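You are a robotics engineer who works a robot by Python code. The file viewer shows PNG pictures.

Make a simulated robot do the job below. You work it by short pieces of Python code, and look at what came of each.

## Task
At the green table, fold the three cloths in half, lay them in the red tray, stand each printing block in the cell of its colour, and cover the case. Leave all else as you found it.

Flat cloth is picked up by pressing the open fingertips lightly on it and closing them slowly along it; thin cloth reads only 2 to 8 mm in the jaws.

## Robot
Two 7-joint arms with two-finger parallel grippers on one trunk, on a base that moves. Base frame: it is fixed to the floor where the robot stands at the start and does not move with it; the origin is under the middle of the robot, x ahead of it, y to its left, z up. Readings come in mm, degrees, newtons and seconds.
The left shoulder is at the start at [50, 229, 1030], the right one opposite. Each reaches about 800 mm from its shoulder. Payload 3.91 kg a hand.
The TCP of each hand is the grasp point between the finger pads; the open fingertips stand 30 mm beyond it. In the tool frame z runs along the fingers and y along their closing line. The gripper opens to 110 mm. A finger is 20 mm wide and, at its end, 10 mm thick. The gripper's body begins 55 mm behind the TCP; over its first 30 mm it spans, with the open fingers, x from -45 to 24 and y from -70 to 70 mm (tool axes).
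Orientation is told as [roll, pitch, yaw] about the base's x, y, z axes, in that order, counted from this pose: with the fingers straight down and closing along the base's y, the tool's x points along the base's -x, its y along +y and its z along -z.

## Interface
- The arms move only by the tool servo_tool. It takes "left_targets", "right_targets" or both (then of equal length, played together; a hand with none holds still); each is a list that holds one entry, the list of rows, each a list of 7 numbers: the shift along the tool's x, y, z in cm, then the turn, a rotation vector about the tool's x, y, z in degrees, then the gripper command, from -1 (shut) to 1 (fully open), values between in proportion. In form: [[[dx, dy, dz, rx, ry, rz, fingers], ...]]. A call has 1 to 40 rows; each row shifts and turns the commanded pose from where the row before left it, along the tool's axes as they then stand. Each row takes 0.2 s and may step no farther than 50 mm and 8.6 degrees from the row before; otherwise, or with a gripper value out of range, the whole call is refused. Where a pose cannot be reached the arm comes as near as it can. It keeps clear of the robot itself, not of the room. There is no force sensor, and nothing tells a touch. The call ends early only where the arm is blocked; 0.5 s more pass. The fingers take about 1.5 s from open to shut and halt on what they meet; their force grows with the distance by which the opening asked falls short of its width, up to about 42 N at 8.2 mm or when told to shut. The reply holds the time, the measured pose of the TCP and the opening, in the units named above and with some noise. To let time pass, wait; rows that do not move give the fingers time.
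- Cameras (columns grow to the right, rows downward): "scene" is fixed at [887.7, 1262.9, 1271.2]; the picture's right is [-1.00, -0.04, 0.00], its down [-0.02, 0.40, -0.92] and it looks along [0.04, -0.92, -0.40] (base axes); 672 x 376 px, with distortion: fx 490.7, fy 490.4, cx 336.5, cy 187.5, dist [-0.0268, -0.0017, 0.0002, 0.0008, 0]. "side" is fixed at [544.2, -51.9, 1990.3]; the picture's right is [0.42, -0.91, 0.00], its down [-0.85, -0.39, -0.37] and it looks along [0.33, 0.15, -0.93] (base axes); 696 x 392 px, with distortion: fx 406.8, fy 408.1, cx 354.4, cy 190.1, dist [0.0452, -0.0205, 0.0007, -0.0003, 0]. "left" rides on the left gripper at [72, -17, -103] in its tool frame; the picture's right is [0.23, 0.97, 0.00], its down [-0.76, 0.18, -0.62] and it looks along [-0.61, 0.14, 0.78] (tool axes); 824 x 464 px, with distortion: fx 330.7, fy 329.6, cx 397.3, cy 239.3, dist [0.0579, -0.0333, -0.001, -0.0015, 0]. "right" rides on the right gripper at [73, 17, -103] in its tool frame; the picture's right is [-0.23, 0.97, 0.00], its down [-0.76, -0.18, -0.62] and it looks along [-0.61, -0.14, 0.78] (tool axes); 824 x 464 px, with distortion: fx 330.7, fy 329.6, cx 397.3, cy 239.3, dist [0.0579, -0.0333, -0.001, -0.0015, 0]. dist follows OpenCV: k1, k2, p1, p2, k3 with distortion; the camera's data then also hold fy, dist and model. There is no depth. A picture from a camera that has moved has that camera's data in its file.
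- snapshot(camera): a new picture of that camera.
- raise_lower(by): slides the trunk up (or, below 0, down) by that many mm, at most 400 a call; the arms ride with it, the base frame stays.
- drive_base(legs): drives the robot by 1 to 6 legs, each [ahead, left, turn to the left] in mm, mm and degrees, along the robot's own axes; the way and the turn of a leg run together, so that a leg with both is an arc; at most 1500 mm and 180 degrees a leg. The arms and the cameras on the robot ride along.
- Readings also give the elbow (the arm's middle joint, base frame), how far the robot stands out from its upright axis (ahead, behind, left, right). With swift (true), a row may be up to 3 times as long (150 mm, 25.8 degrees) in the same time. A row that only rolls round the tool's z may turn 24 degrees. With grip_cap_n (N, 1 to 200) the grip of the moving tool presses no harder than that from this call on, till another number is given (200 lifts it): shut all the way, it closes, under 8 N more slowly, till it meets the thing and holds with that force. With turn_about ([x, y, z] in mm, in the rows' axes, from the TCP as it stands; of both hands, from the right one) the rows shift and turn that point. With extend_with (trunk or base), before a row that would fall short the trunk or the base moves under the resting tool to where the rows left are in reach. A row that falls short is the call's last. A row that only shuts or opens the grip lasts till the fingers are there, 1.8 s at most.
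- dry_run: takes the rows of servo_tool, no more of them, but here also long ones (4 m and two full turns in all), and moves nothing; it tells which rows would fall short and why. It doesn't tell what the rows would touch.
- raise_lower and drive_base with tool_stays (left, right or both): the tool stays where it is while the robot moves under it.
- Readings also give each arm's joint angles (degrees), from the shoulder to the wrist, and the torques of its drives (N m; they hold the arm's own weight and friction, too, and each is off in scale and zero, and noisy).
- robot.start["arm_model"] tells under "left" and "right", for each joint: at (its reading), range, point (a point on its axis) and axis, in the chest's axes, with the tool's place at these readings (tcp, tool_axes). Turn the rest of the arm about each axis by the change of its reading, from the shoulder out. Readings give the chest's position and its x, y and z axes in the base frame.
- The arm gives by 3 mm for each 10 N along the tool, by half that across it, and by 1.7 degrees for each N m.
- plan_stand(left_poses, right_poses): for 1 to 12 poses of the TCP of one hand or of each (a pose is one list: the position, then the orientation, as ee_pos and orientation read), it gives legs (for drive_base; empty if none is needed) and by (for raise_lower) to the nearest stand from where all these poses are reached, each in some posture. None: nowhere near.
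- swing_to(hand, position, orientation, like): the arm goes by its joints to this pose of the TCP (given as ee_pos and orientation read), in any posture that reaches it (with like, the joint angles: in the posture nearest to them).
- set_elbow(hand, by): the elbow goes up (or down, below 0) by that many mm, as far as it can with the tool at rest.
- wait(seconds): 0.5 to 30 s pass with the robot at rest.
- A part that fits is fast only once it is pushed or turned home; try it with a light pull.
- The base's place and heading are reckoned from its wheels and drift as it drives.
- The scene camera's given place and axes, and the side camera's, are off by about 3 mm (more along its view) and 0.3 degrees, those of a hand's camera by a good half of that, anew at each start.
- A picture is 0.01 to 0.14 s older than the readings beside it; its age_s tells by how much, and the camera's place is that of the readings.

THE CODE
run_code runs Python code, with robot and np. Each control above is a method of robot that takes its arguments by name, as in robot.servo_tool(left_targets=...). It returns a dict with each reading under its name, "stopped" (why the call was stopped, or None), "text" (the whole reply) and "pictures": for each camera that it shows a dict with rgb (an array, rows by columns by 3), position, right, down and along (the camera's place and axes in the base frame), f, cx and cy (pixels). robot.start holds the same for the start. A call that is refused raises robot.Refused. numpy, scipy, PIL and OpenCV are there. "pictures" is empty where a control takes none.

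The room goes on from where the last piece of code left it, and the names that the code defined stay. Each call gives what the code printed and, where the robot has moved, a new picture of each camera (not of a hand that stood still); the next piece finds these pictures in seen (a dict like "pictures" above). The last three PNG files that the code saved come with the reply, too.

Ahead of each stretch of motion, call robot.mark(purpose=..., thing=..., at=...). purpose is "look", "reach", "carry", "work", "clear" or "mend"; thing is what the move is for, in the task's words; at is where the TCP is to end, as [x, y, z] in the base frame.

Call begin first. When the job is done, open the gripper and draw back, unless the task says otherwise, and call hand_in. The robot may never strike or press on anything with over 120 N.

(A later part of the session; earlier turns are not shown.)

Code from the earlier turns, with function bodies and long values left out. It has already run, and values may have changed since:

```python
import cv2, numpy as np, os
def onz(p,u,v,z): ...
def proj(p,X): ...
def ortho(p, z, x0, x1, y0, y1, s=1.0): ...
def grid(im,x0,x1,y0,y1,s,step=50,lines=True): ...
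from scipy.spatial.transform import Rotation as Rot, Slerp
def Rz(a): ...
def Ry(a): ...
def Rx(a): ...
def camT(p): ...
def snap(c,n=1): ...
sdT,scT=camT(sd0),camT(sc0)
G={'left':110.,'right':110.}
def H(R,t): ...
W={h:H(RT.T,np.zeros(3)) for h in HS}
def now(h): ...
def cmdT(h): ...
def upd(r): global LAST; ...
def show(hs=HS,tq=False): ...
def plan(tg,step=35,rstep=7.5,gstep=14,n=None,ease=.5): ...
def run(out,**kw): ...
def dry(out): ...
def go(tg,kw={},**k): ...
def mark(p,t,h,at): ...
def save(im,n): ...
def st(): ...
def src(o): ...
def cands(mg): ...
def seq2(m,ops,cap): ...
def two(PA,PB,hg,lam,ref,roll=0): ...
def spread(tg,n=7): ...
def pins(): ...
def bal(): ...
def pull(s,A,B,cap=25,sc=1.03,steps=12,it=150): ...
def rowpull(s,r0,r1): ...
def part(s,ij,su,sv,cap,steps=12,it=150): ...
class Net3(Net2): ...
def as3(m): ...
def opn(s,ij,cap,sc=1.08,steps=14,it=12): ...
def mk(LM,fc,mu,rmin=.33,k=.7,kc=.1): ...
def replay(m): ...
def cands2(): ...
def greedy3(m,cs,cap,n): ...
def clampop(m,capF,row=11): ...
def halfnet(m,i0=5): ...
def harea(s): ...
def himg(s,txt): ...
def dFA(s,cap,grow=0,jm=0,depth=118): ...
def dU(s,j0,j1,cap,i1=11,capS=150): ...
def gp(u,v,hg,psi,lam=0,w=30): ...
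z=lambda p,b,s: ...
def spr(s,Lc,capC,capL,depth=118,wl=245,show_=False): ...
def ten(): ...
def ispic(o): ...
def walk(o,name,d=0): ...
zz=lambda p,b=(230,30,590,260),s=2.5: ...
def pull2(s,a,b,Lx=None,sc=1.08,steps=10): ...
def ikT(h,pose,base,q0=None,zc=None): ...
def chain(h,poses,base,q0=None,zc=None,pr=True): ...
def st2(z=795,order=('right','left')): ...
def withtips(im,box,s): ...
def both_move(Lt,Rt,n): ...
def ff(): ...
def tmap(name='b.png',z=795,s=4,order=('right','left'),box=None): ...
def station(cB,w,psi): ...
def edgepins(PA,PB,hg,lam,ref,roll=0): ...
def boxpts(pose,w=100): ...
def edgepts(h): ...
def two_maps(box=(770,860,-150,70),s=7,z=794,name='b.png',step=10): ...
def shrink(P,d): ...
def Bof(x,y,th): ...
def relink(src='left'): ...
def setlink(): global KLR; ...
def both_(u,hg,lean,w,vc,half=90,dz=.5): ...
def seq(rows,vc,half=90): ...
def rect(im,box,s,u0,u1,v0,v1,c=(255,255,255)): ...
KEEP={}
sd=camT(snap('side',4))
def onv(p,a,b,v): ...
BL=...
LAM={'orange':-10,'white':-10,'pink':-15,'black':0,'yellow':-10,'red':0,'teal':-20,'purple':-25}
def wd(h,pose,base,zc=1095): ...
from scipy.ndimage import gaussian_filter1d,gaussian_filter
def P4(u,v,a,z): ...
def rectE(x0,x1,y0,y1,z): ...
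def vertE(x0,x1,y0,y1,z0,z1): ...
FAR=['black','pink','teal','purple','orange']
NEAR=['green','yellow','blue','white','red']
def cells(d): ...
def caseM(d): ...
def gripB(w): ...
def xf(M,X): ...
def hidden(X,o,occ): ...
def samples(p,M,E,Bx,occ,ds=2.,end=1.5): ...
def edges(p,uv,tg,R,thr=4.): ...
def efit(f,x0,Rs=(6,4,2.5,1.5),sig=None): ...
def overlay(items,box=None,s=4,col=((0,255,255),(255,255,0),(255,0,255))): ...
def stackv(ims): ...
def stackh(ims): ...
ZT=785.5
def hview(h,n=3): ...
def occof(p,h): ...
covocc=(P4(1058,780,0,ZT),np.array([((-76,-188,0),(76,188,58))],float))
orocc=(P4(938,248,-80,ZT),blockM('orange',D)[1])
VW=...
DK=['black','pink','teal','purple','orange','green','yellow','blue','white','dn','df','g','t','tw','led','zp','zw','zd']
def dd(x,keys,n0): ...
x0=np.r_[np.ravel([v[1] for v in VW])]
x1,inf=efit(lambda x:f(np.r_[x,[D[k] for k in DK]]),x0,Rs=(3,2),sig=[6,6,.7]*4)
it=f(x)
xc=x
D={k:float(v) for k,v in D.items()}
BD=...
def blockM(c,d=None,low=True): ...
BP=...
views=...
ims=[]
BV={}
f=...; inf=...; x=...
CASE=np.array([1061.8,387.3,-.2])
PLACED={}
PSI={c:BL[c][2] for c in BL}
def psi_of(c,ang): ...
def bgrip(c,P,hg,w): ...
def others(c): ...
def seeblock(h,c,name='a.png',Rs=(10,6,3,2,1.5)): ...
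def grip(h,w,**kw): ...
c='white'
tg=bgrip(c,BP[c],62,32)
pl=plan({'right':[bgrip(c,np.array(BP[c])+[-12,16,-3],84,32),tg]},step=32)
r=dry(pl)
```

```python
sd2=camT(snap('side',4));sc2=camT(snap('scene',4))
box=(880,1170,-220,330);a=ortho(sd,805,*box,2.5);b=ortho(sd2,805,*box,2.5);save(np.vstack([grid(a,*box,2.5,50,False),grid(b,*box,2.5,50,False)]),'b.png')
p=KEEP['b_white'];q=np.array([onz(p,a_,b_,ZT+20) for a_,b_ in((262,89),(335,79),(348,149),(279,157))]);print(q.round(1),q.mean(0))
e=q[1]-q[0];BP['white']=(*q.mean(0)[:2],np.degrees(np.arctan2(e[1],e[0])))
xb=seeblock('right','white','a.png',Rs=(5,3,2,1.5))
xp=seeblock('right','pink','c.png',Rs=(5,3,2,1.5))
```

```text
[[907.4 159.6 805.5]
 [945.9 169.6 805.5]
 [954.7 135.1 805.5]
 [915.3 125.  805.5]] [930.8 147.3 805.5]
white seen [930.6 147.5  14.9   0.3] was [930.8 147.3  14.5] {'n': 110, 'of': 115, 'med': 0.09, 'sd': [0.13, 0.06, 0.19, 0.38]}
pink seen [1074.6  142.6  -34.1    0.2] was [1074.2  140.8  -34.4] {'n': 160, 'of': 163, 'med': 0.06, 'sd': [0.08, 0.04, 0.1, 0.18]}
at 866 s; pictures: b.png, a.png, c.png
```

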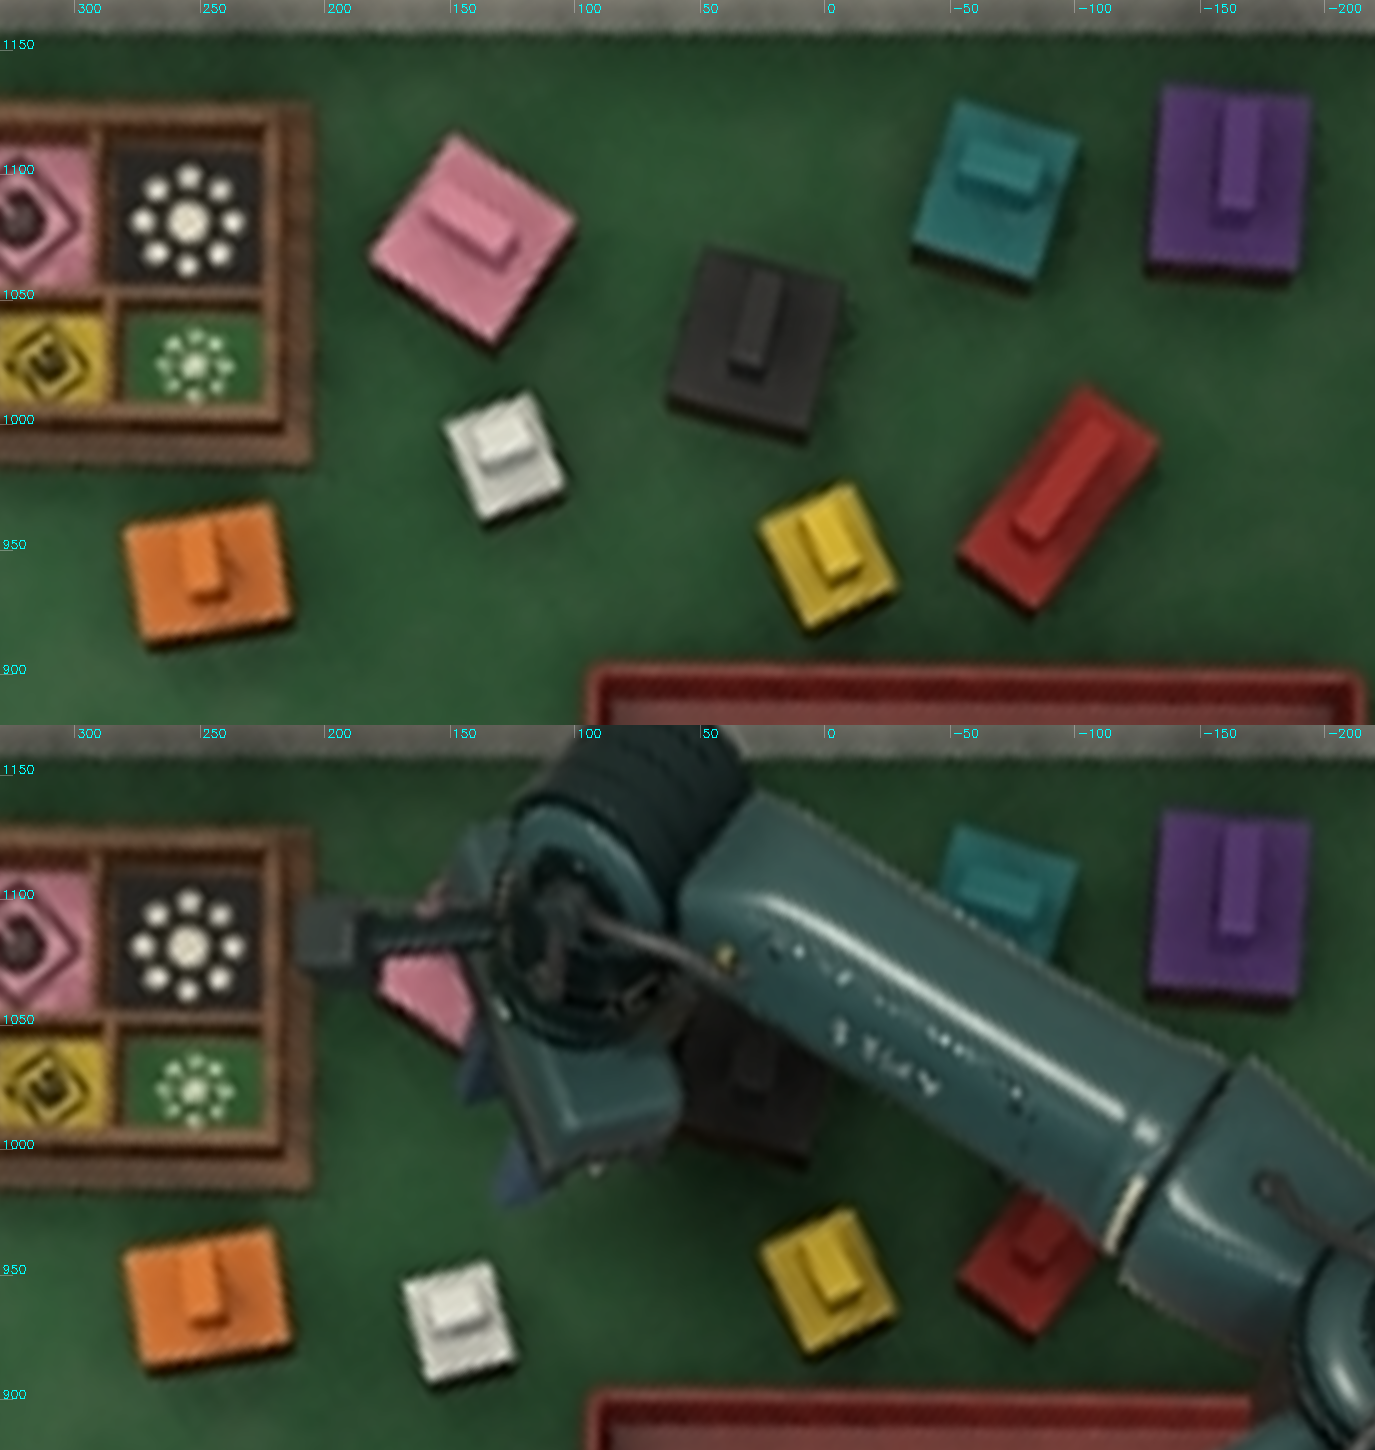

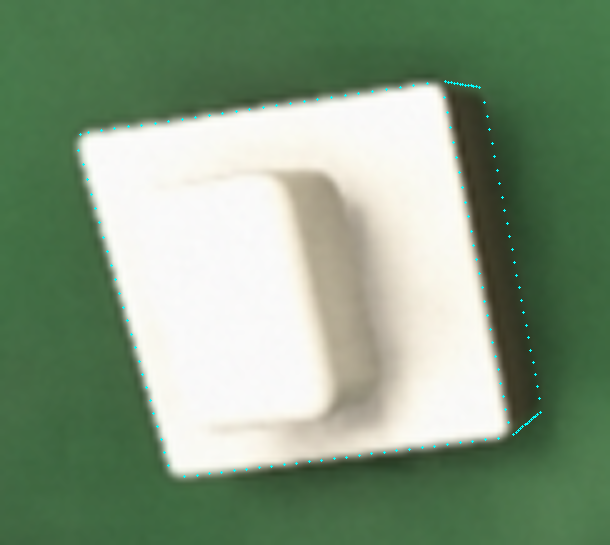

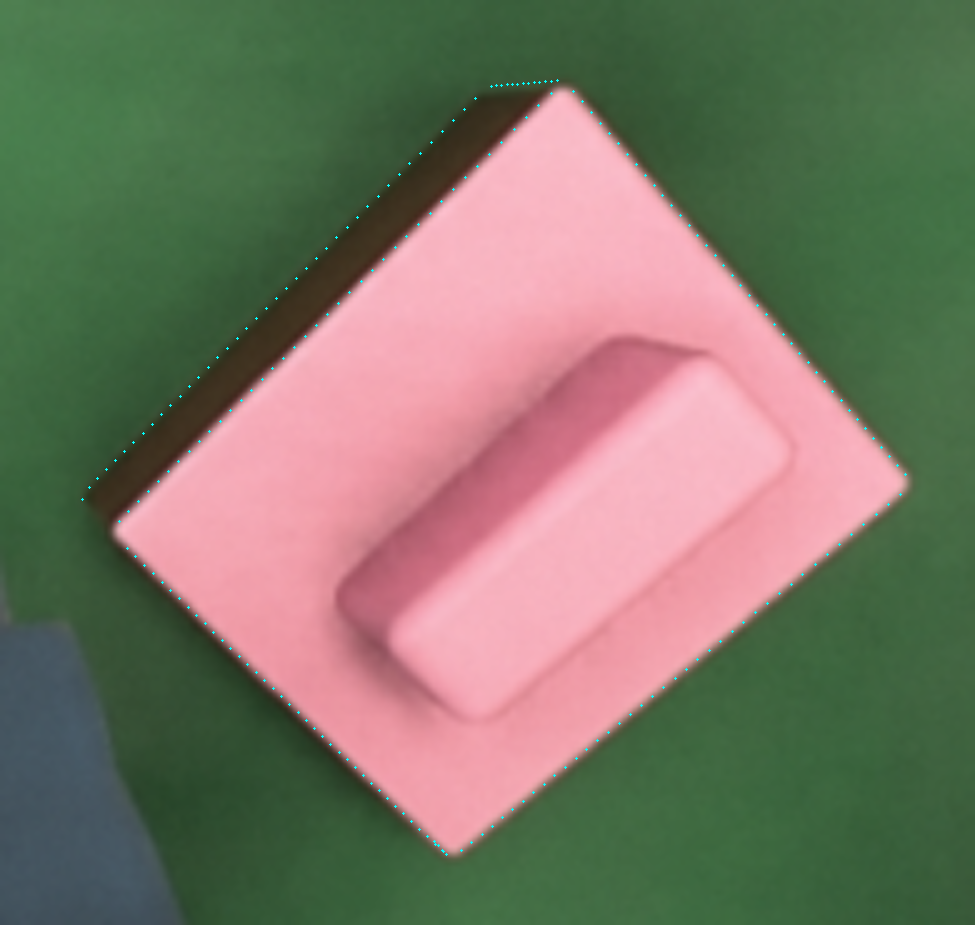

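```python
BP['white']=tuple(xb[:3]);BP['pink']=tuple(xp[:3])
p=KEEP['b_pink']
def fh(x):
    E=np.array(rectE(-x[0]/2,x[0]/2,-x[1]/2,x[1]/2,20+x[2]),float);return [(p,P4(*BP['pink'],ZT+.2),E,np.zeros((0,2,3)),[])]
print('pink handle',efit(fh,[14,42,23],Rs=(4,3,2))) 
def takeit(h,c):
    tg=bgrip(c,BP[c],25,32);mark('reach',c+' printing block',h,tg[0])
    go({h:[tg]},step=16,ease=.5);show([h])
    T0=now(h);grip(h,0);show([h])
    # block in the hand: centred and squared by the jaws
    T1=now(h);Bk=np.linalg.inv(T1)@P4(*BP[c],ZT);print('in hand before centring',Bk[:3,3].round(1))
    yw=T1[:2,1];ang=np.degrees(np.arctan2(yw[1],yw[0]));ang+=180*round((BP[c][2]-ang)/180)
    cen=np.array(BP[c][:2])-Bk[1,3]*yw/np.linalg.norm(yw);INH[c]=np.linalg.inv(T1)@P4(*cen,ang,ZT)
INH={}
c='white';mark('reach','white printing block','right',bgrip(c,BP[c],25,32)[0])
go({'right':[bgrip(c,BP[c],56,32)]},step=22)
xb=seeblock('right',c,Rs=(5,3,2,1.5))
if np.abs(xb[:3]-BP[c]).max()<3:
    BP[c]=tuple(xb[:3]);takeit('right',c)
```

```text
pink handle (array([15.1, 43.8, 20.1]), {'n': 47, 'of': 56, 'med': 0.11, 'sd': [0.12, 0.31, 0.12]})
white seen [931.5 147.1  14.9  -0. ] was [930.6 147.5  14.9] {'n': 87, 'of': 91, 'med': 0.08, 'sd': [0.08, 0.09, 0.23, 0.34]}
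right T [933.2 142.1 842.1] rpy [ -0.3  14.8 -75.2] lag [0.3 0.4 0.6] w 31.5 q [ 76.9  68.4 -88.2 114.8 -89.3  71.2 -38.9] elb [ 818. -173. 1067.] 
t 868.8 chest [ 465.8  237.3 1096.3]
right T [932.3 141.8 842. ] rpy [  0.1  15.  -75.1] lag [-0.6  0.1  0.5] w 14.7 q [ 76.8  68.8 -88.1 115.2 -89.4  70.7 -38.9] elb [ 816. -175. 1067.] 
t 869.5 chest [ 465.7  237.4 1096.3]
in hand before centring [-9.5  0.5 56. ]
at 870 s; pictures: scene, right, side, a.png
```

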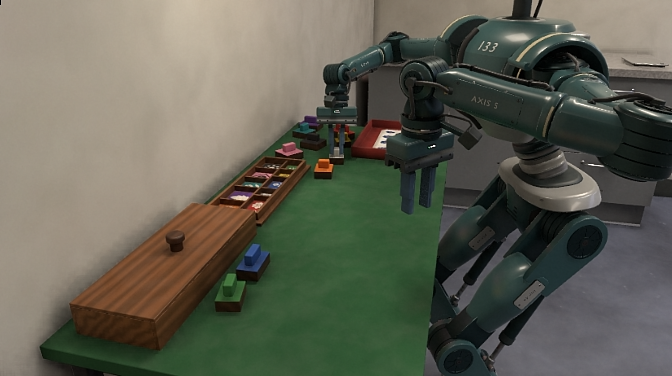

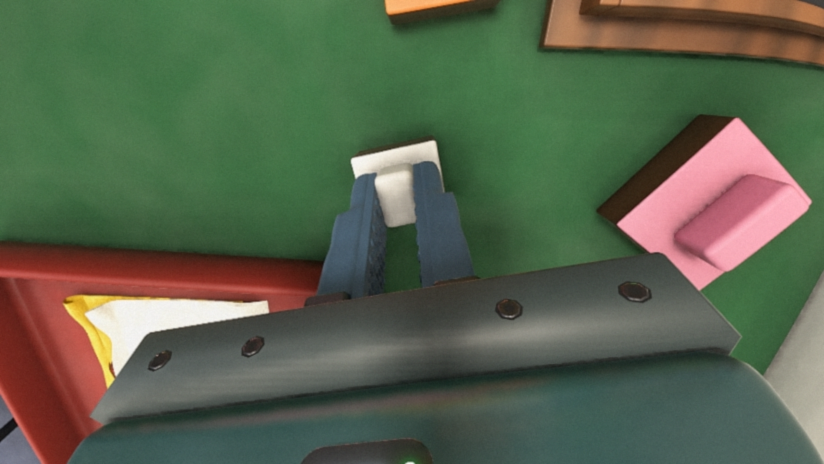

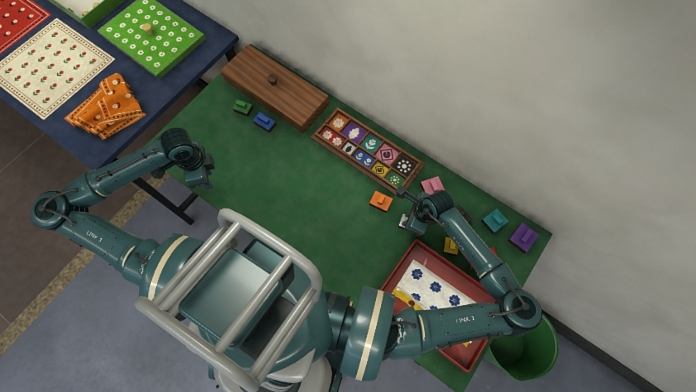

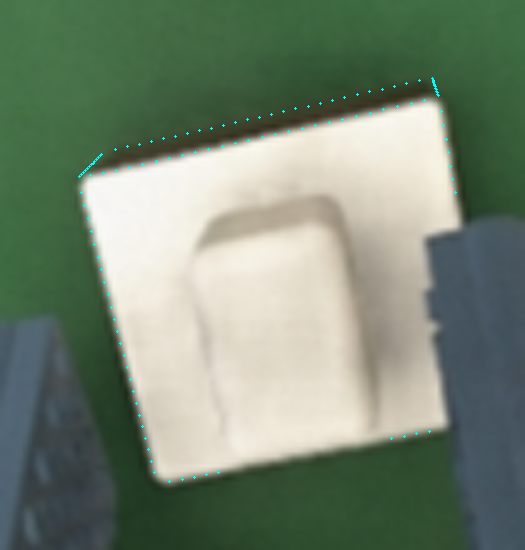

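```python
for c in BD: BD[c].update(hh=20,hw=15,hl=max(22,BD[c]['b']-16))
def cellP(c,z,case=None,ang0=0):
    case=CASE if case is None else case;x,y=cells(D)[0][c][:2];return P4(*case[:3],ZT+(case[3] if len(case)>3 else 0))@P4(x,y,ang0,z)
def toolfor(c,Mb,w=0): T=Mb@np.linalg.inv(INH[c]);return T[:3,3],T[:3,:3],w
def yawof(M): return np.degrees(np.arctan2(M[1,0],M[0,0]))
FLIP={}
def carry(h,c,zc=66,step=38):
    M0=now(h)@INH[c];a0=yawof(M0);ps=psi_of(c,BP[c][2]);a1=a0+(-90+CASE[2]-ps)
    FLIP[c]=180*round(a1/180);Mc=cellP(c,38,ang0=FLIP[c]);a1=FLIP[c]+CASE[2];p0,p1=M0[:3,3],Mc[:3,3];L=np.linalg.norm((p1-p0)[:2]);wp=[]
    for s,z,ta in((0,24,0),(14,zc-14,.04),(55,zc,.2),(L-45,zc,.88),(L-7,zc-8,1),(L,38,1)):
        q=p0+(p1-p0)*s/L;wp.append(toolfor(c,P4(q[0],q[1],a0+(a1-a0)*ta,ZT+z)))
    mark('carry',c+' printing block',h,toolfor(c,cellP(c,D['zp'],ang0=FLIP[c]))[0])
    pl=plan({h:wp},step=step,rstep=8);r=robot.dry_run(**{h+'_targets':[pl[h][0][:40]]})
    if 'every row' not in r['text']: print(r['text']);raise RuntimeError('reach')
    run(pl);show([h])
def seecell(h,c,name='a.png',rad=115,pic=None):
    p=pic or hview(h,4);KEEP['c_'+c]=p;T=p['tool'];E,Bx=blockM(c);Mb0=T@INH[c];oth=others(c)
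    fb=lambda x:[(p,Mb0@H(Rz(x[2])@Rx(x[4])@Ry(x[5]),np.array([x[0],x[1],x[3]])),E,Bx,p['occ'])]
    x,inf=efit(fb,np.zeros(6),Rs=(4,2.5,1.5,1.5),sig=[2,3,2,.5,.7,.3]);Mb=fb(x)[0][1];print('block in hand corr',x.round(2),inf)
    Ec,Bc=caseM(D);cx=np.array(cells(D)[0][c][:2]);E2=[]
    for A,B in Ec:
        if A[2]<1: continue
        A,B=A.copy(),B.copy()
        if max(A[1],B[1])<cx[1]-rad or min(A[1],B[1])>cx[1]+rad: continue
        A[1],B[1]=np.clip([A[1],B[1]],cx[1]-rad,cx[1]+rad)
        if np.linalg.norm(A-B)>5:E2.append((A,B))
    E2=np.array(E2);oc=p['occ']+[(Mb,Bx+[[-1,-1,-1],[1,1,1]])]+oth+[covocc];C0=cellP(c,0);Ci=np.linalg.inv(P4(*cx,0,0))
    fc=lambda y:[(p,C0@P4(y[0],y[1],y[2],y[3])@Ci,E2,Bc,oc)]
    y,inf=efit(fc,np.zeros(4),Rs=(6,4,2.5,1.5,1.5),sig=[4,4,1,1.5]);Mc=fc(y)[0][1];print('cell corr',y.round(2),inf)
    save(overlay(fb(x)+fc(y),s=3.5),name)
    tgt=Mc@P4(*cx,FLIP[c],D['zp']);rel=np.linalg.inv(Mc@P4(*cx,0,D['zp']))@Mb;print('block over cell by',rel[:3,3].round(2),'turn',round((yawof(rel)+90)%180-90,2),'tilt',np.degrees(rel[:2,2]).round(2))
    return dict(inh=np.linalg.inv(T)@Mb,tgt=tgt,Mc=Mc,fb=fb(x),fc=fc(y))
c='white';carry('right',c);S=seecell('right',c)
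```

```text
right T [1027.8  433.   880.4] rpy [  0.4  14.9 -90.1] lag [0.  0.6 0.4] w 14.7 q [ 84.4  11.6 -86.1  58.8 -90.9  75.6 -22.3] elb [ 897.  113. 1068.] 
t 872.1 chest [ 466.   237.4 1097. ]
block in hand corr [ 0.3  0.2 -0.1  0.1 -0.1 -0. ] {'n': 67, 'of': 70, 'med': 0.1, 'sd': [0.12, 0.09, 0.26, 0.31, 0.25, 0.19]}
cell corr [-0.1  1.7  0.1 -0.9] {'n': 709, 'of': 1071, 'med': 0.37, 'sd': [0.05, 0.05, 0.04, 0.11]}
block over cell by [ 0.7 -0.9 28.7] turn -0.28 tilt [-0.3  0.2]
at 872 s; pictures: scene, right, side, a.png
```

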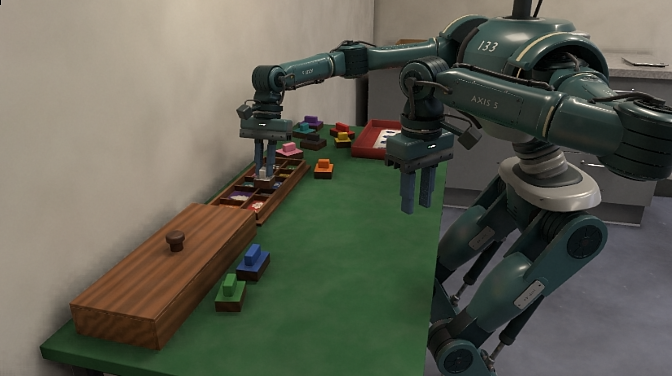

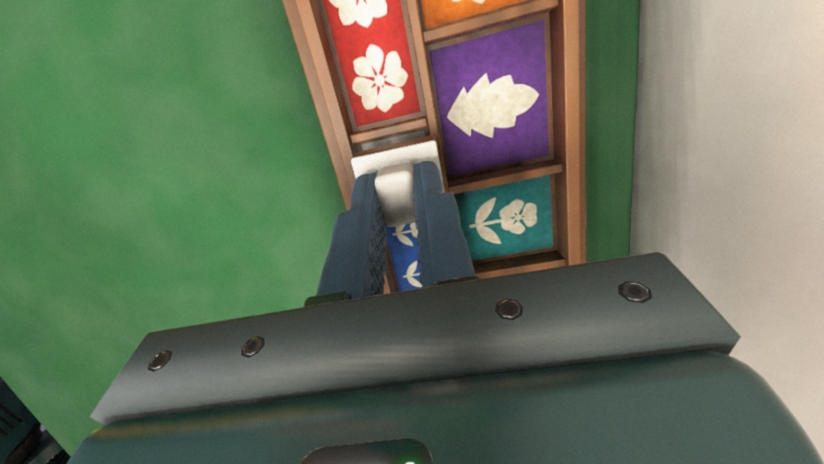

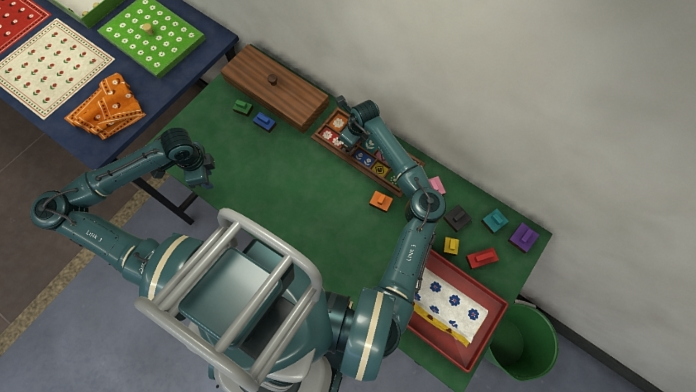

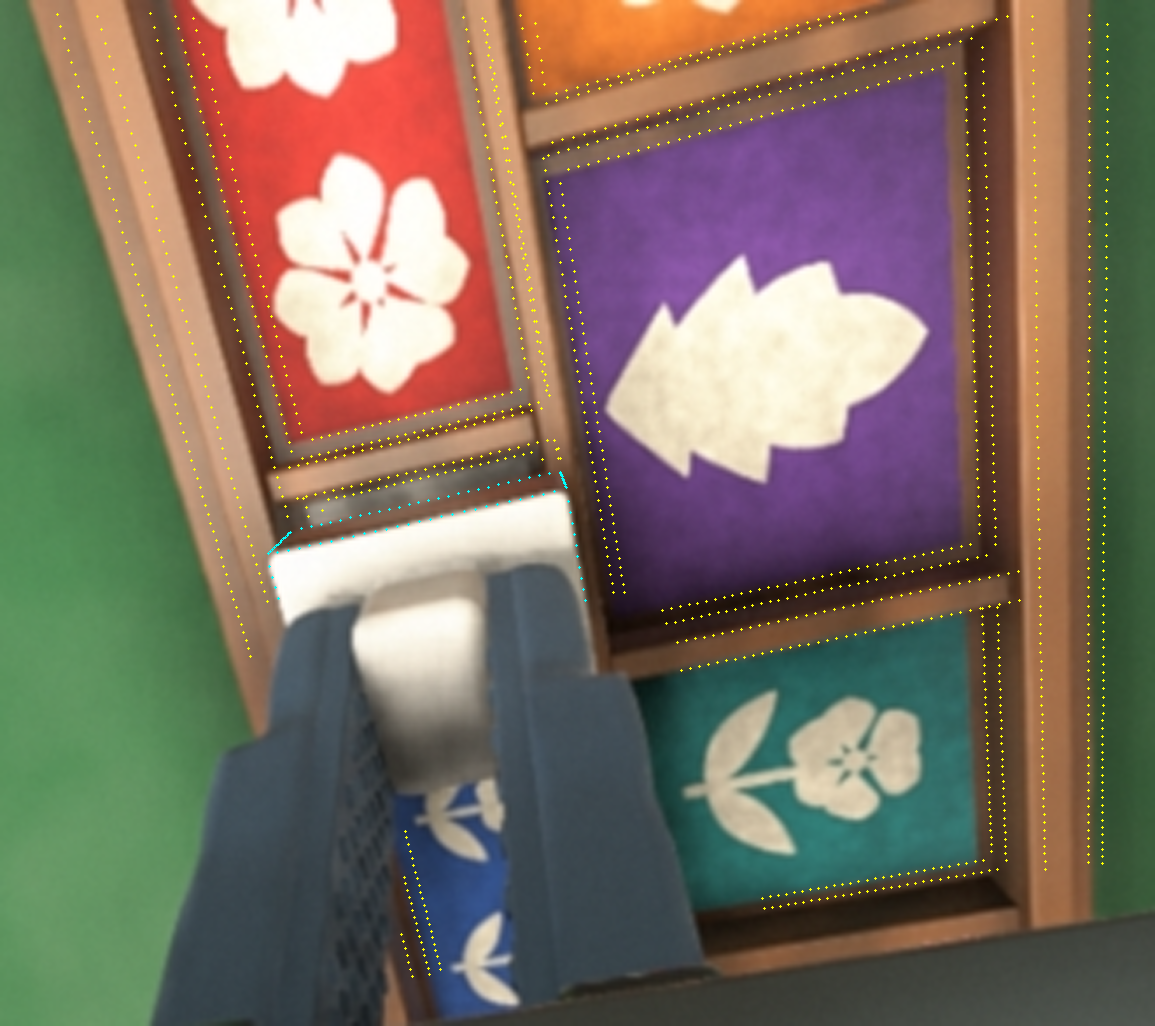

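```python
def gsearch(p,M,E,Bx,occ,rng=6,st=.5,zs=(0,)):
    idx,ts,uv,tg=samples(p,M,E,Bx,occ);X=xf(M,E[idx,0]*(1-ts)+E[idx,1]*ts);nr=np.stack([-tg[:,1],tg[:,0]],1)
    I=gaussian_filter(p['rgb'].astype(np.float32),(.7,.7,0));gx=cv2.Sobel(I,cv2.CV_32F,1,0,ksize=1)/2;gy=cv2.Sobel(I,cv2.CV_32F,0,1,ksize=1)/2;best=[]
    for dz in zs:
      for a in np.arange(-rng,rng+.01,st):
        for b in np.arange(-rng,rng+.01,st):
            q=proj(p,X+M[:3,:3]@np.array([a,b,dz])).astype(np.float32)[None];g=np.linalg.norm(cv2.remap(gx,q[...,0],q[...,1],cv2.INTER_LINEAR)[0]*nr[:,:1]+cv2.remap(gy,q[...,0],q[...,1],cv2.INTER_LINEAR)[0]*nr[:,1:],axis=1)
            best.append((np.sqrt(np.minimum(g,30)).mean(),a,b,dz))
    best.sort(reverse=True);return best
def caseE(d,c=None,rad=115):
    Ec,Bc=caseM(d);cy=cells(d)[0][c][1] if c else 0;rad=rad if c else 999;E2=[]
    for (A,B),(A0,B0) in zip(Ec,caseM(D)[0]):
        if A0[2]<1 or max(A0[1],B0[1])<cells(D)[0][c or 'teal'][1]-rad+5 or min(A0[1],B0[1])>cells(D)[0][c or 'teal'][1]+rad-5: continue
        A,B=A.copy(),B.copy();A[1],B[1]=np.clip([A[1],B[1]],cy-rad,cy+rad);E2.append((A,B))
    return np.array(E2),Bc
pw,_,E2,Bc,ocw=S['fc'][0];b=gsearch(pw,P4(*CASE,ZT),E2,Bc,ocw,zs=(-1.5,0,1.5));print(np.round(b[:5],2).tolist())
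VW=[(KEEP['o_R'],tuple(xc[:3]),KEEP['o_R']['occ']),(KEEP['w_R'],tuple(xc[3:6]),KEEP['w_R']['occ']+[covocc]),(pw,(CASE[0]+b[0][1],CASE[1]+b[0][2],CASE[2]),ocw),(sd,tuple(xc[9:12]),[])]
def f(x):
    E,Bx=caseE(dd(x,DK,12));return [(p,P4(*x[3*i:3*i+3],ZT),E,Bx,oc) for i,(p,_,oc) in enumerate(VW)]
x0=np.r_[np.ravel([v[1] for v in VW]),[D[k] for k in DK]]
x,inf=efit(f,x0,Rs=(2.5,2,1.5,1.5),sig=[6,6,.7]*4+[3]*len(DK));print(x[:12].round(1),{k:round(float(v),1) for k,v in dd(x,DK,12).items()},inf)
it=f(x);save(overlay([it[2]],s=4.5),'a.png');xc2=x
```

```text
[[4.12, -3.0, 2.0, 0.0], [4.1, -2.5, 2.0, 0.0], [4.1, -2.5, 1.5, -1.5], [4.09, -2.5, 2.0, -1.5], [4.06, -3.0, 1.5, 0.0]]
[1058.8  387.3   -0.1 1063.8  388.4   -0.1 1059.1  389.3   -0.1 1062.3  386.7   -0.4] {'black': 57.6, 'pink': 59.8, 'teal': 50.1, 'purple': 68.0, 'orange': 44.7, 'green': 51.8, 'yellow': 46.0, 'blue': 65.4, 'white': 34.5, 'red': 82.4, 'dn': 38.0, 'df': 57.9, 'g': 2.7, 't': 4.5, 'tw': 6.7, 'led': 10.5, 'zp': 10.3, 'zw': 27.7, 'zd': 23.6, 'hb': 20.0, 'hh': 24.0, 'hw': 14.0, 'fr': 0.6} {'n': 5756, 'of': 5912, 'med': 0.2, 'sd': [0.21, 0.13, 0.05, 0.28, 0.31, 0.06, 0.05, 0.14, 0.03, 0.15, 0.14, 0.04, 0.3, 0.34, 0.13, 0.12, 0.15, 0.33, 0.45, 0.58, 0.52, 0.08, 0.1, 0.03, 0.06, 0.04, 0.06, 0.27, 0.26, 0.26]}
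at 872 s; pictures: a.png
```

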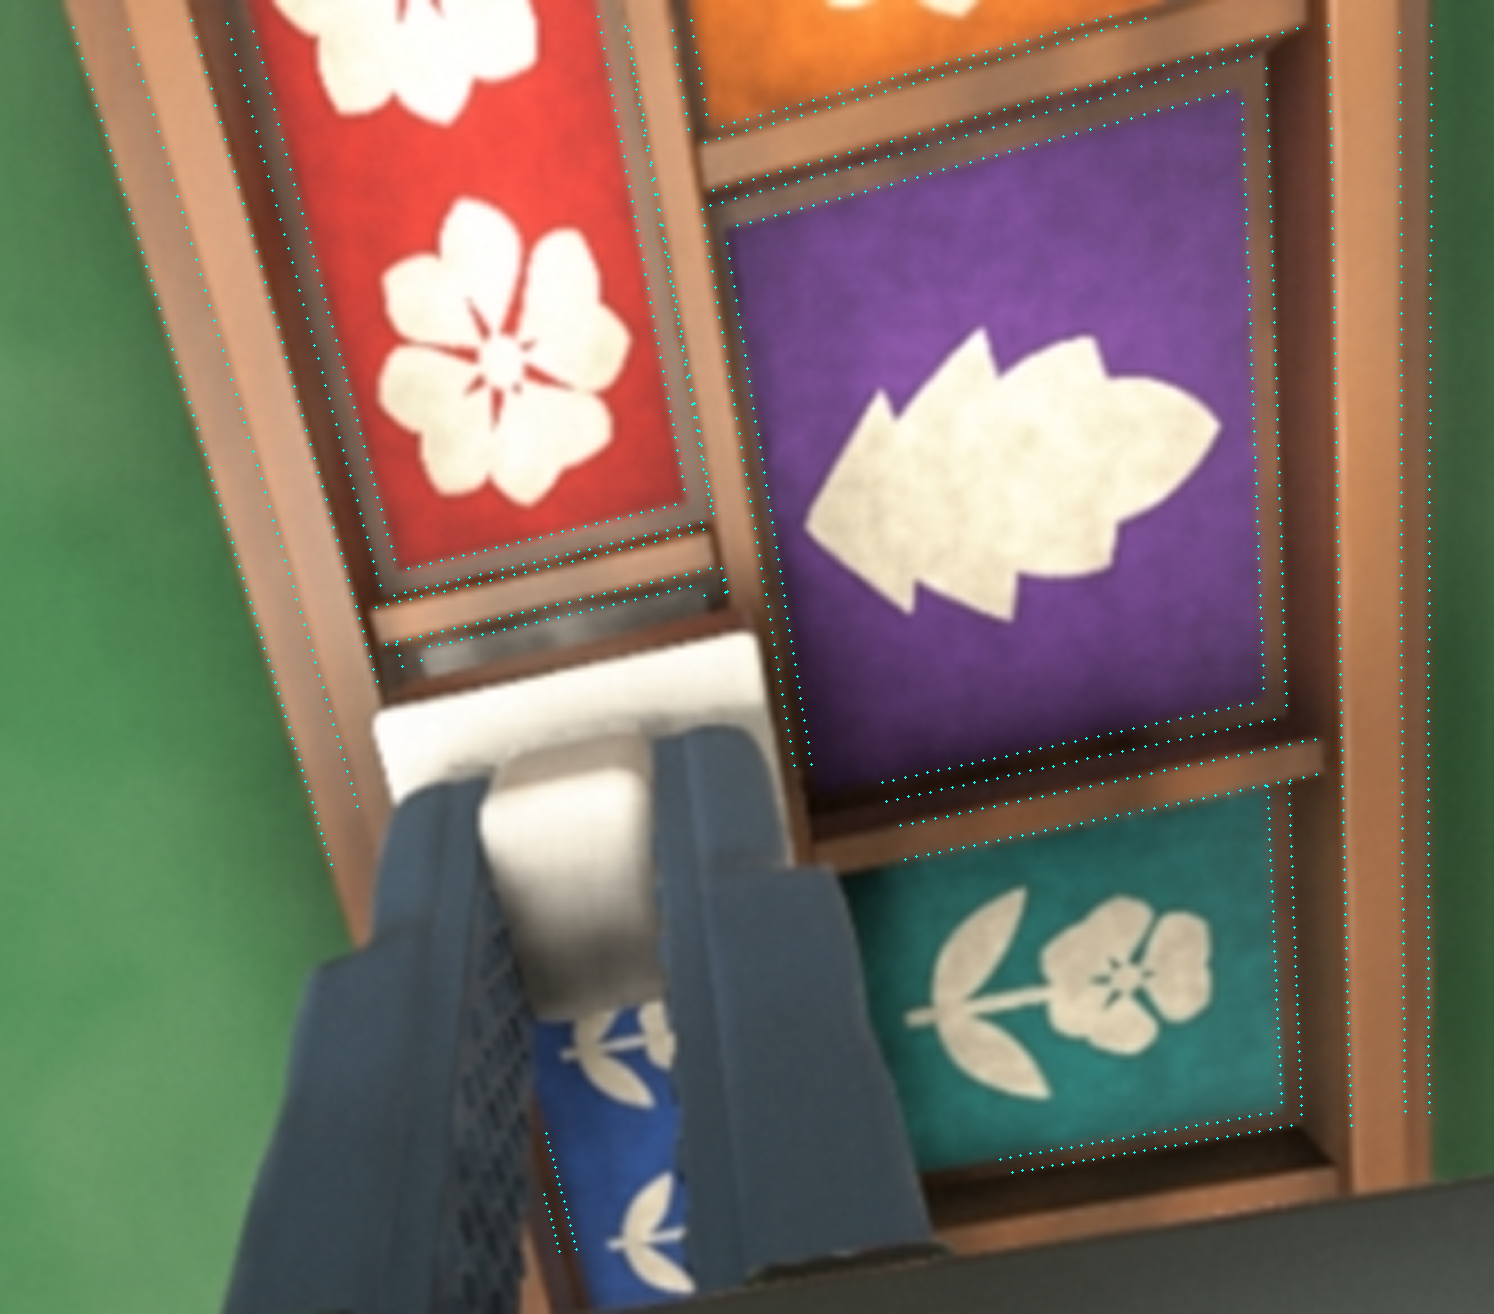

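```python
D={k:float(v) for k,v in dd(xc2,DK,12).items()};s_=D['green']+D['yellow'];D['green']=53.4;D['yellow']=s_-53.4
CASE=np.array(xc2[6:9])
def seecell(h,c,name='a.png',rad=115,pic=None,rng=5):
    p=pic or hview(h,4);KEEP['c_'+c]=p;T=p['tool'];E,Bx=blockM(c);Mb0=T@INH[c];oth=others(c)
    fb=lambda x:[(p,Mb0@H(Rz(x[2])@Rx(x[4])@Ry(x[5]),np.array([x[0],x[1],x[3]])),E,Bx,p['occ'])]
    x,inf=efit(fb,np.zeros(6),Rs=(3,2,1.5,1.5),sig=[2,3,2,.5,.7,.3]);Mb=fb(x)[0][1];print('block in hand corr',x.round(2),inf['n'],inf['of'],inf['med'])
    E2,Bc=caseE(D,c,rad);cx=np.array(cells(D)[0][c][:2]);oc=p['occ']+[(Mb,Bx+[[-1,-1,-1],[1,1,1]])]+[(M,B+[[-1,-1,-1],[1,1,1]]) for M,B in oth]+[covocc];C0=cellP(c,0);Ci=np.linalg.inv(P4(*cx,0,0))
    b=gsearch(p,C0@Ci,E2,Bc,oc,rng=rng);sec=[q for q in b if np.hypot(q[1]-b[0][1],q[2]-b[0][2])>1.6][0]
    fc=lambda y:[(p,C0@P4(y[0],y[1],y[2],y[3])@Ci,E2,Bc,oc)]
    y,inf=efit(fc,[b[0][1],b[0][2],0,0],Rs=(2.2,1.8,1.5,1.5),sig=[4,4,1,1.5]);Mc=fc(y)[0][1];print('search',np.round(b[0],2).tolist(),np.round(sec,2).tolist(),'cell corr',y.round(2),inf['n'],inf['of'],inf['med'])
    save(overlay(fb(x)+fc(y),s=3.5),name)
    tgt=Mc@P4(*cx,FLIP[c],D['zp']);rel=np.linalg.inv(Mc@P4(*cx,0,D['zp']))@Mb;print('block over cell by',rel[:3,3].round(2),'turn',round((yawof(rel)+90)%180-90,2),'tilt',np.degrees(rel[:2,2]).round(2))
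    return dict(inh=np.linalg.inv(T)@Mb,tgt=tgt,Mc=Mc,fb=fb(x),fc=fc(y),rel=rel)
def lower(h,c,S,zs,step=4.5,n=None):
    INH[c]=S['inh'];go({h:[toolfor(c,H(np.eye(3),np.array([0,0,z]))@S['tgt']) for z in zs]},step=step,ease=.4,n=n);show([h])
    rel=np.linalg.inv(S['tgt'])@now(h)@INH[c];print('by joints: block over cell',rel[:3,3].round(2),round(yawof(rel),2));return rel
S=seecell('right','white',pic=pw)
lower('right','white',S,[20.5],n=2);S=seecell('right','white')
```

```text
block in hand corr [ 0.3  0.2 -0.1  0.1 -0.1 -0. ] 67 70 0.1
search [4.37, 0.0, 0.0, 0.0] [3.81, 0.0, -4.0, 0.0] cell corr [ 0.  -0.   0.  -0.2] 1057 1059 0.22
block over cell by [ 3.3 -1.1 28.3] turn -0.27 tilt [-0.3  0.2]
right T [1024.8  434.4  872.9] rpy [  0.3  15.3 -89.7] lag [-0.   0.5  0.3] w 14.7 q [ 83.6  11.7 -86.2  59.2 -91.1  74.6 -22.4] elb [ 896.  112. 1064.] 
t 872.8 chest [ 465.9  237.3 1096.9]
by joints: block over cell [ 0.2  0.7 20.8] 0.15
block in hand corr [ 0.   0.1  0.2 -0.1  0.4  0. ] 70 70 0.18
search [4.32, 0.5, 0.0, 0.0] [3.94, 0.5, -4.5, 0.0] cell corr [ 0.3  0.   0.1 -0.2] 985 988 0.21
block over cell by [-0.1  0.8 20.7] turn 0.28 tilt [-0.2 -0.6]
at 873 s; pictures: scene, right, side, a.png
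```

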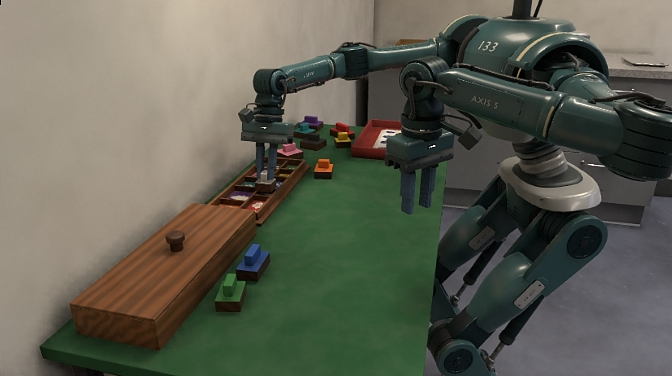

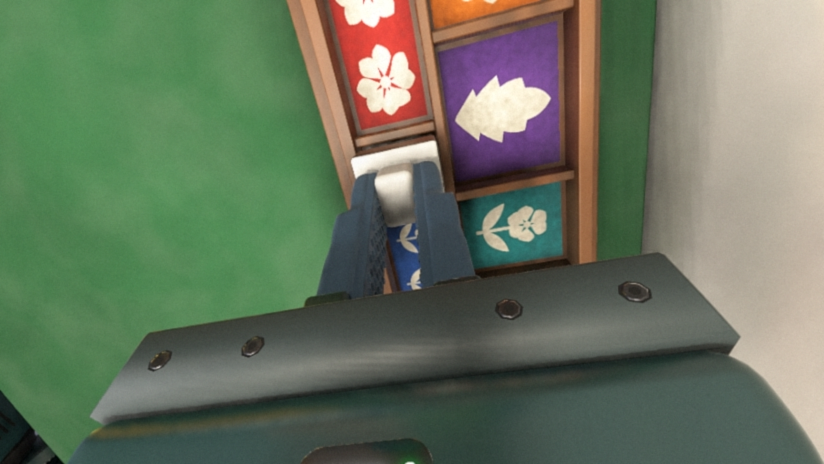

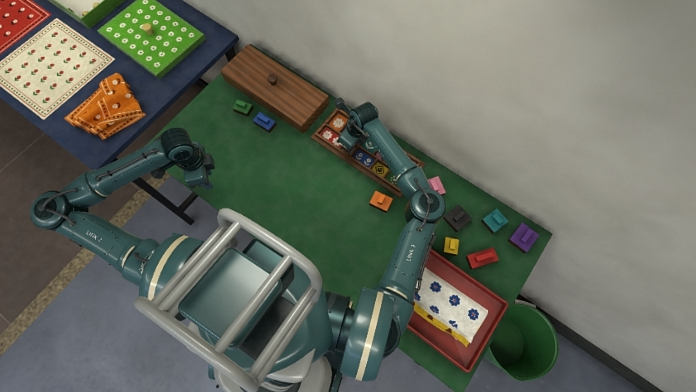

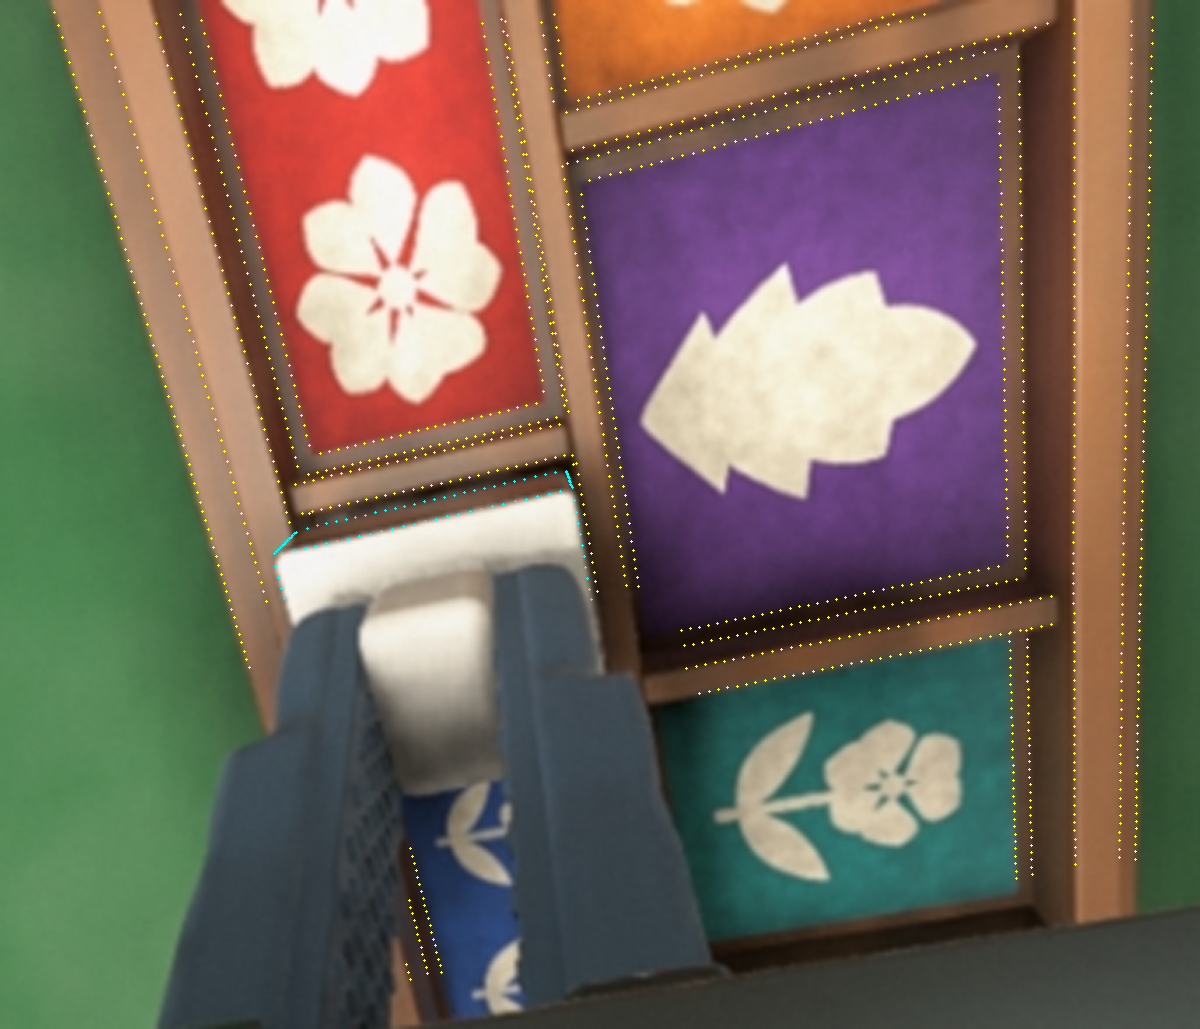

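```python
rel=lower('right','white',S,[0],step=5.5)
```

```text
right T [1024.4  434.4  852.5] rpy [  0.4  14.9 -89.7] lag [-0.6  0.2  0.3] w 14.7 q [ 81.9  11.2 -87.1  58.3 -92.1  73.  -22.9] elb [ 894.  115. 1055.] 
t 874.1 chest [ 465.8  237.3 1097. ]
by joints: block over cell [-0.4  0.4  0.3] 0.25
at 874 s; pictures: scene, right, side
```

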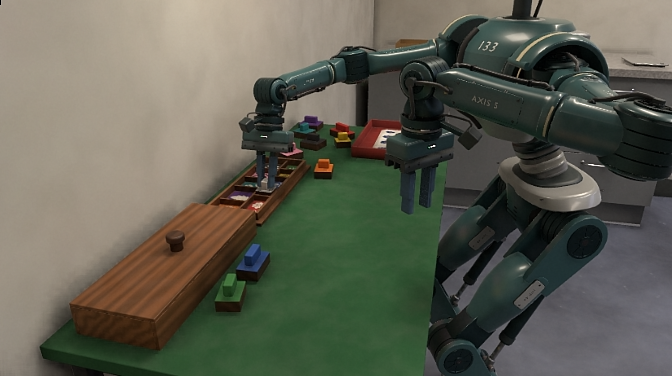

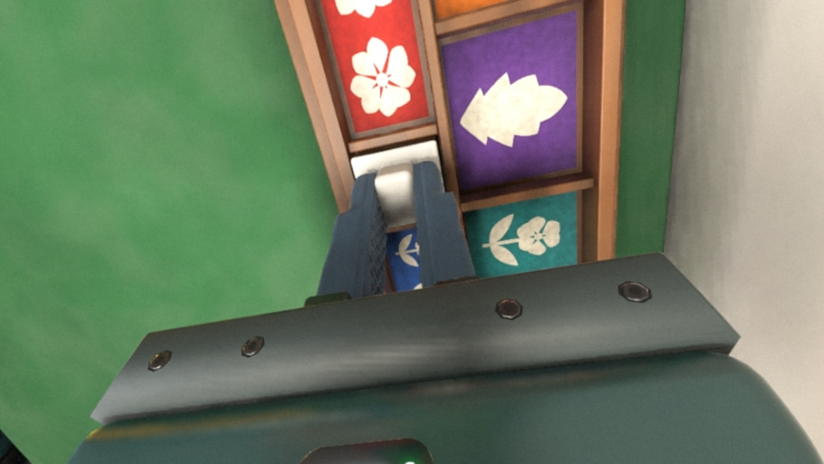

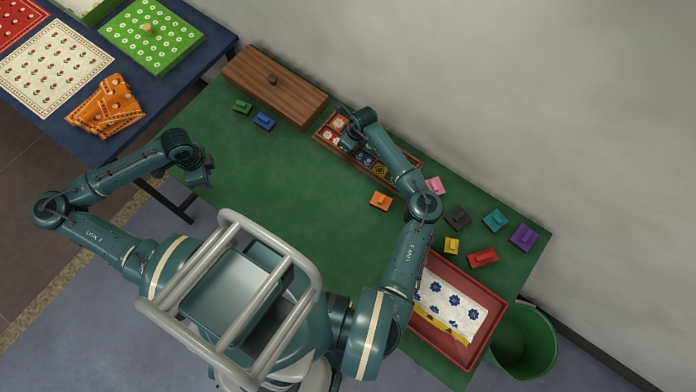

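```python
def poses(h,rows):
    T=cmdT(h).copy();o=[]
    for r in rows: T=T@H(Rot.from_rotvec(np.radians(r[3:6])).as_matrix(),np.array(r[:3])*10);o.append(T)
    return o
def wallgap(h,rows):
    sy=17 if h=='right' else -17;pts=np.array([(x,y,z,0) for x in(-45,24) for y in(-55,55) for z in(-55,-130)]+[(78,sy,-110,26),(0,0,-190,65)],float)
    return round(float(1167-max((xf(T,pts[:,:3])[:,0]+pts[:,3]).max() for T in poses(h,rows))),1)
def checked(h,pl,minwall=12):
    rows=pl[h][0];r=robot.dry_run(**{h+'_targets':[rows[:40]]});g=wallgap(h,rows);print(len(rows),'rows, wall gap',g)
    if 'every row' not in r['text'] or g<minwall: print(r['text']);raise RuntimeError('reach or wall')
    return pl
def letgo(h,c,w=31):
    mark('clear',c+' printing block',h,now(h)[:3,3]+[0,0,40]);PLACED[c]=now(h)@INH[c];grip(h,w)
def goblock(h,c,step=40):
    T=cmdT(h);tg=bgrip(c,BP[c],56,32);sl=Slerp([0,1],Rot.from_matrix([T[:3,:3],tg[1]]));t0=T[:3,3]+30*T[:3,2];t1=tg[0]+30*tg[1][:,2];L=np.linalg.norm((t1-t0)[:2]);wp=[]
    for s,z,ta in((0,t0[2]+24,0),(22,785+80,.08),(.5*L,785+88,.55),(L-25,785+76,.96)):
        q=t0+(t1-t0)*s/L;q[2]=z;R=sl(ta).as_matrix();wp.append((q-30*R[:,2],R,32))
    mark('reach',c+' printing block',h,bgrip(c,BP[c],25,32)[0])
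    run(checked(h,plan({h:wp+[tg]},step=step,rstep=8)));show([h])
def fetch(h,c,tol=4):
    goblock(h,c);xb=seeblock(h,c,Rs=(7,4,2.5,1.5));p=KEEP['b_'+c];E,Bx=blockM(c)
    _,inf=efit(lambda x:[(p,P4(*x[:3],ZT+x[3]),E,Bx,p['occ']+others(c))],xb,Rs=(1.5,),sig=[1,1,1,.5])
    if np.abs(xb[:3]-BP[c]).max()<tol and inf['n']>.85*inf['of'] and inf['med']<.25:
        BP[c]=tuple(xb[:3]);takeit(h,c);return True
    print('not as expected',inf);return False
letgo('right','white');ok=fetch('right','pink')
```

```text
10 rows, wall gap 36.4
right T [1070.3  136.5  872.5] rpy [   0.   20. -124.] lag [-0.1 -0.  -0.1] w 31.7 q [ 80.3  62.1 -85.1  94.7 -93.9  66.8  -2.5] elb [ 841. -147. 1070.] 
t 877.0 chest [ 465.7  237.3 1095.9]
pink seen [1074.4  143.1  -34.1    0.6] was [1074.6  142.6  -34.1] {'n': 80, 'of': 80, 'med': 0.07, 'sd': [0.09, 0.06, 0.15, 0.28]}
right T [1070.1  137.   841.4] rpy [   0.    19.8 -124. ] lag [-0.1 -0.  -0.2] w 31.7 q [ 76.9  61.3 -86.1  93.5 -95.9  63.   -2.6] elb [ 841. -144. 1059.] 
t 878.0 chest [ 465.7  237.3 1095.9]
right T [1070.2  137.3  842. ] rpy [   0.1   19.8 -124. ] lag [-0.1  0.3  0.4] w 15.0 q [ 77.   61.4 -86.1  93.5 -95.8  63.1  -2.6] elb [ 841. -144. 1060.] 
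t 878.8 chest [ 465.7  237.3 1095.9]
in hand before centring [-12.4   0.2  55.6]
at 879 s; pictures: scene, right, side, a.png
```

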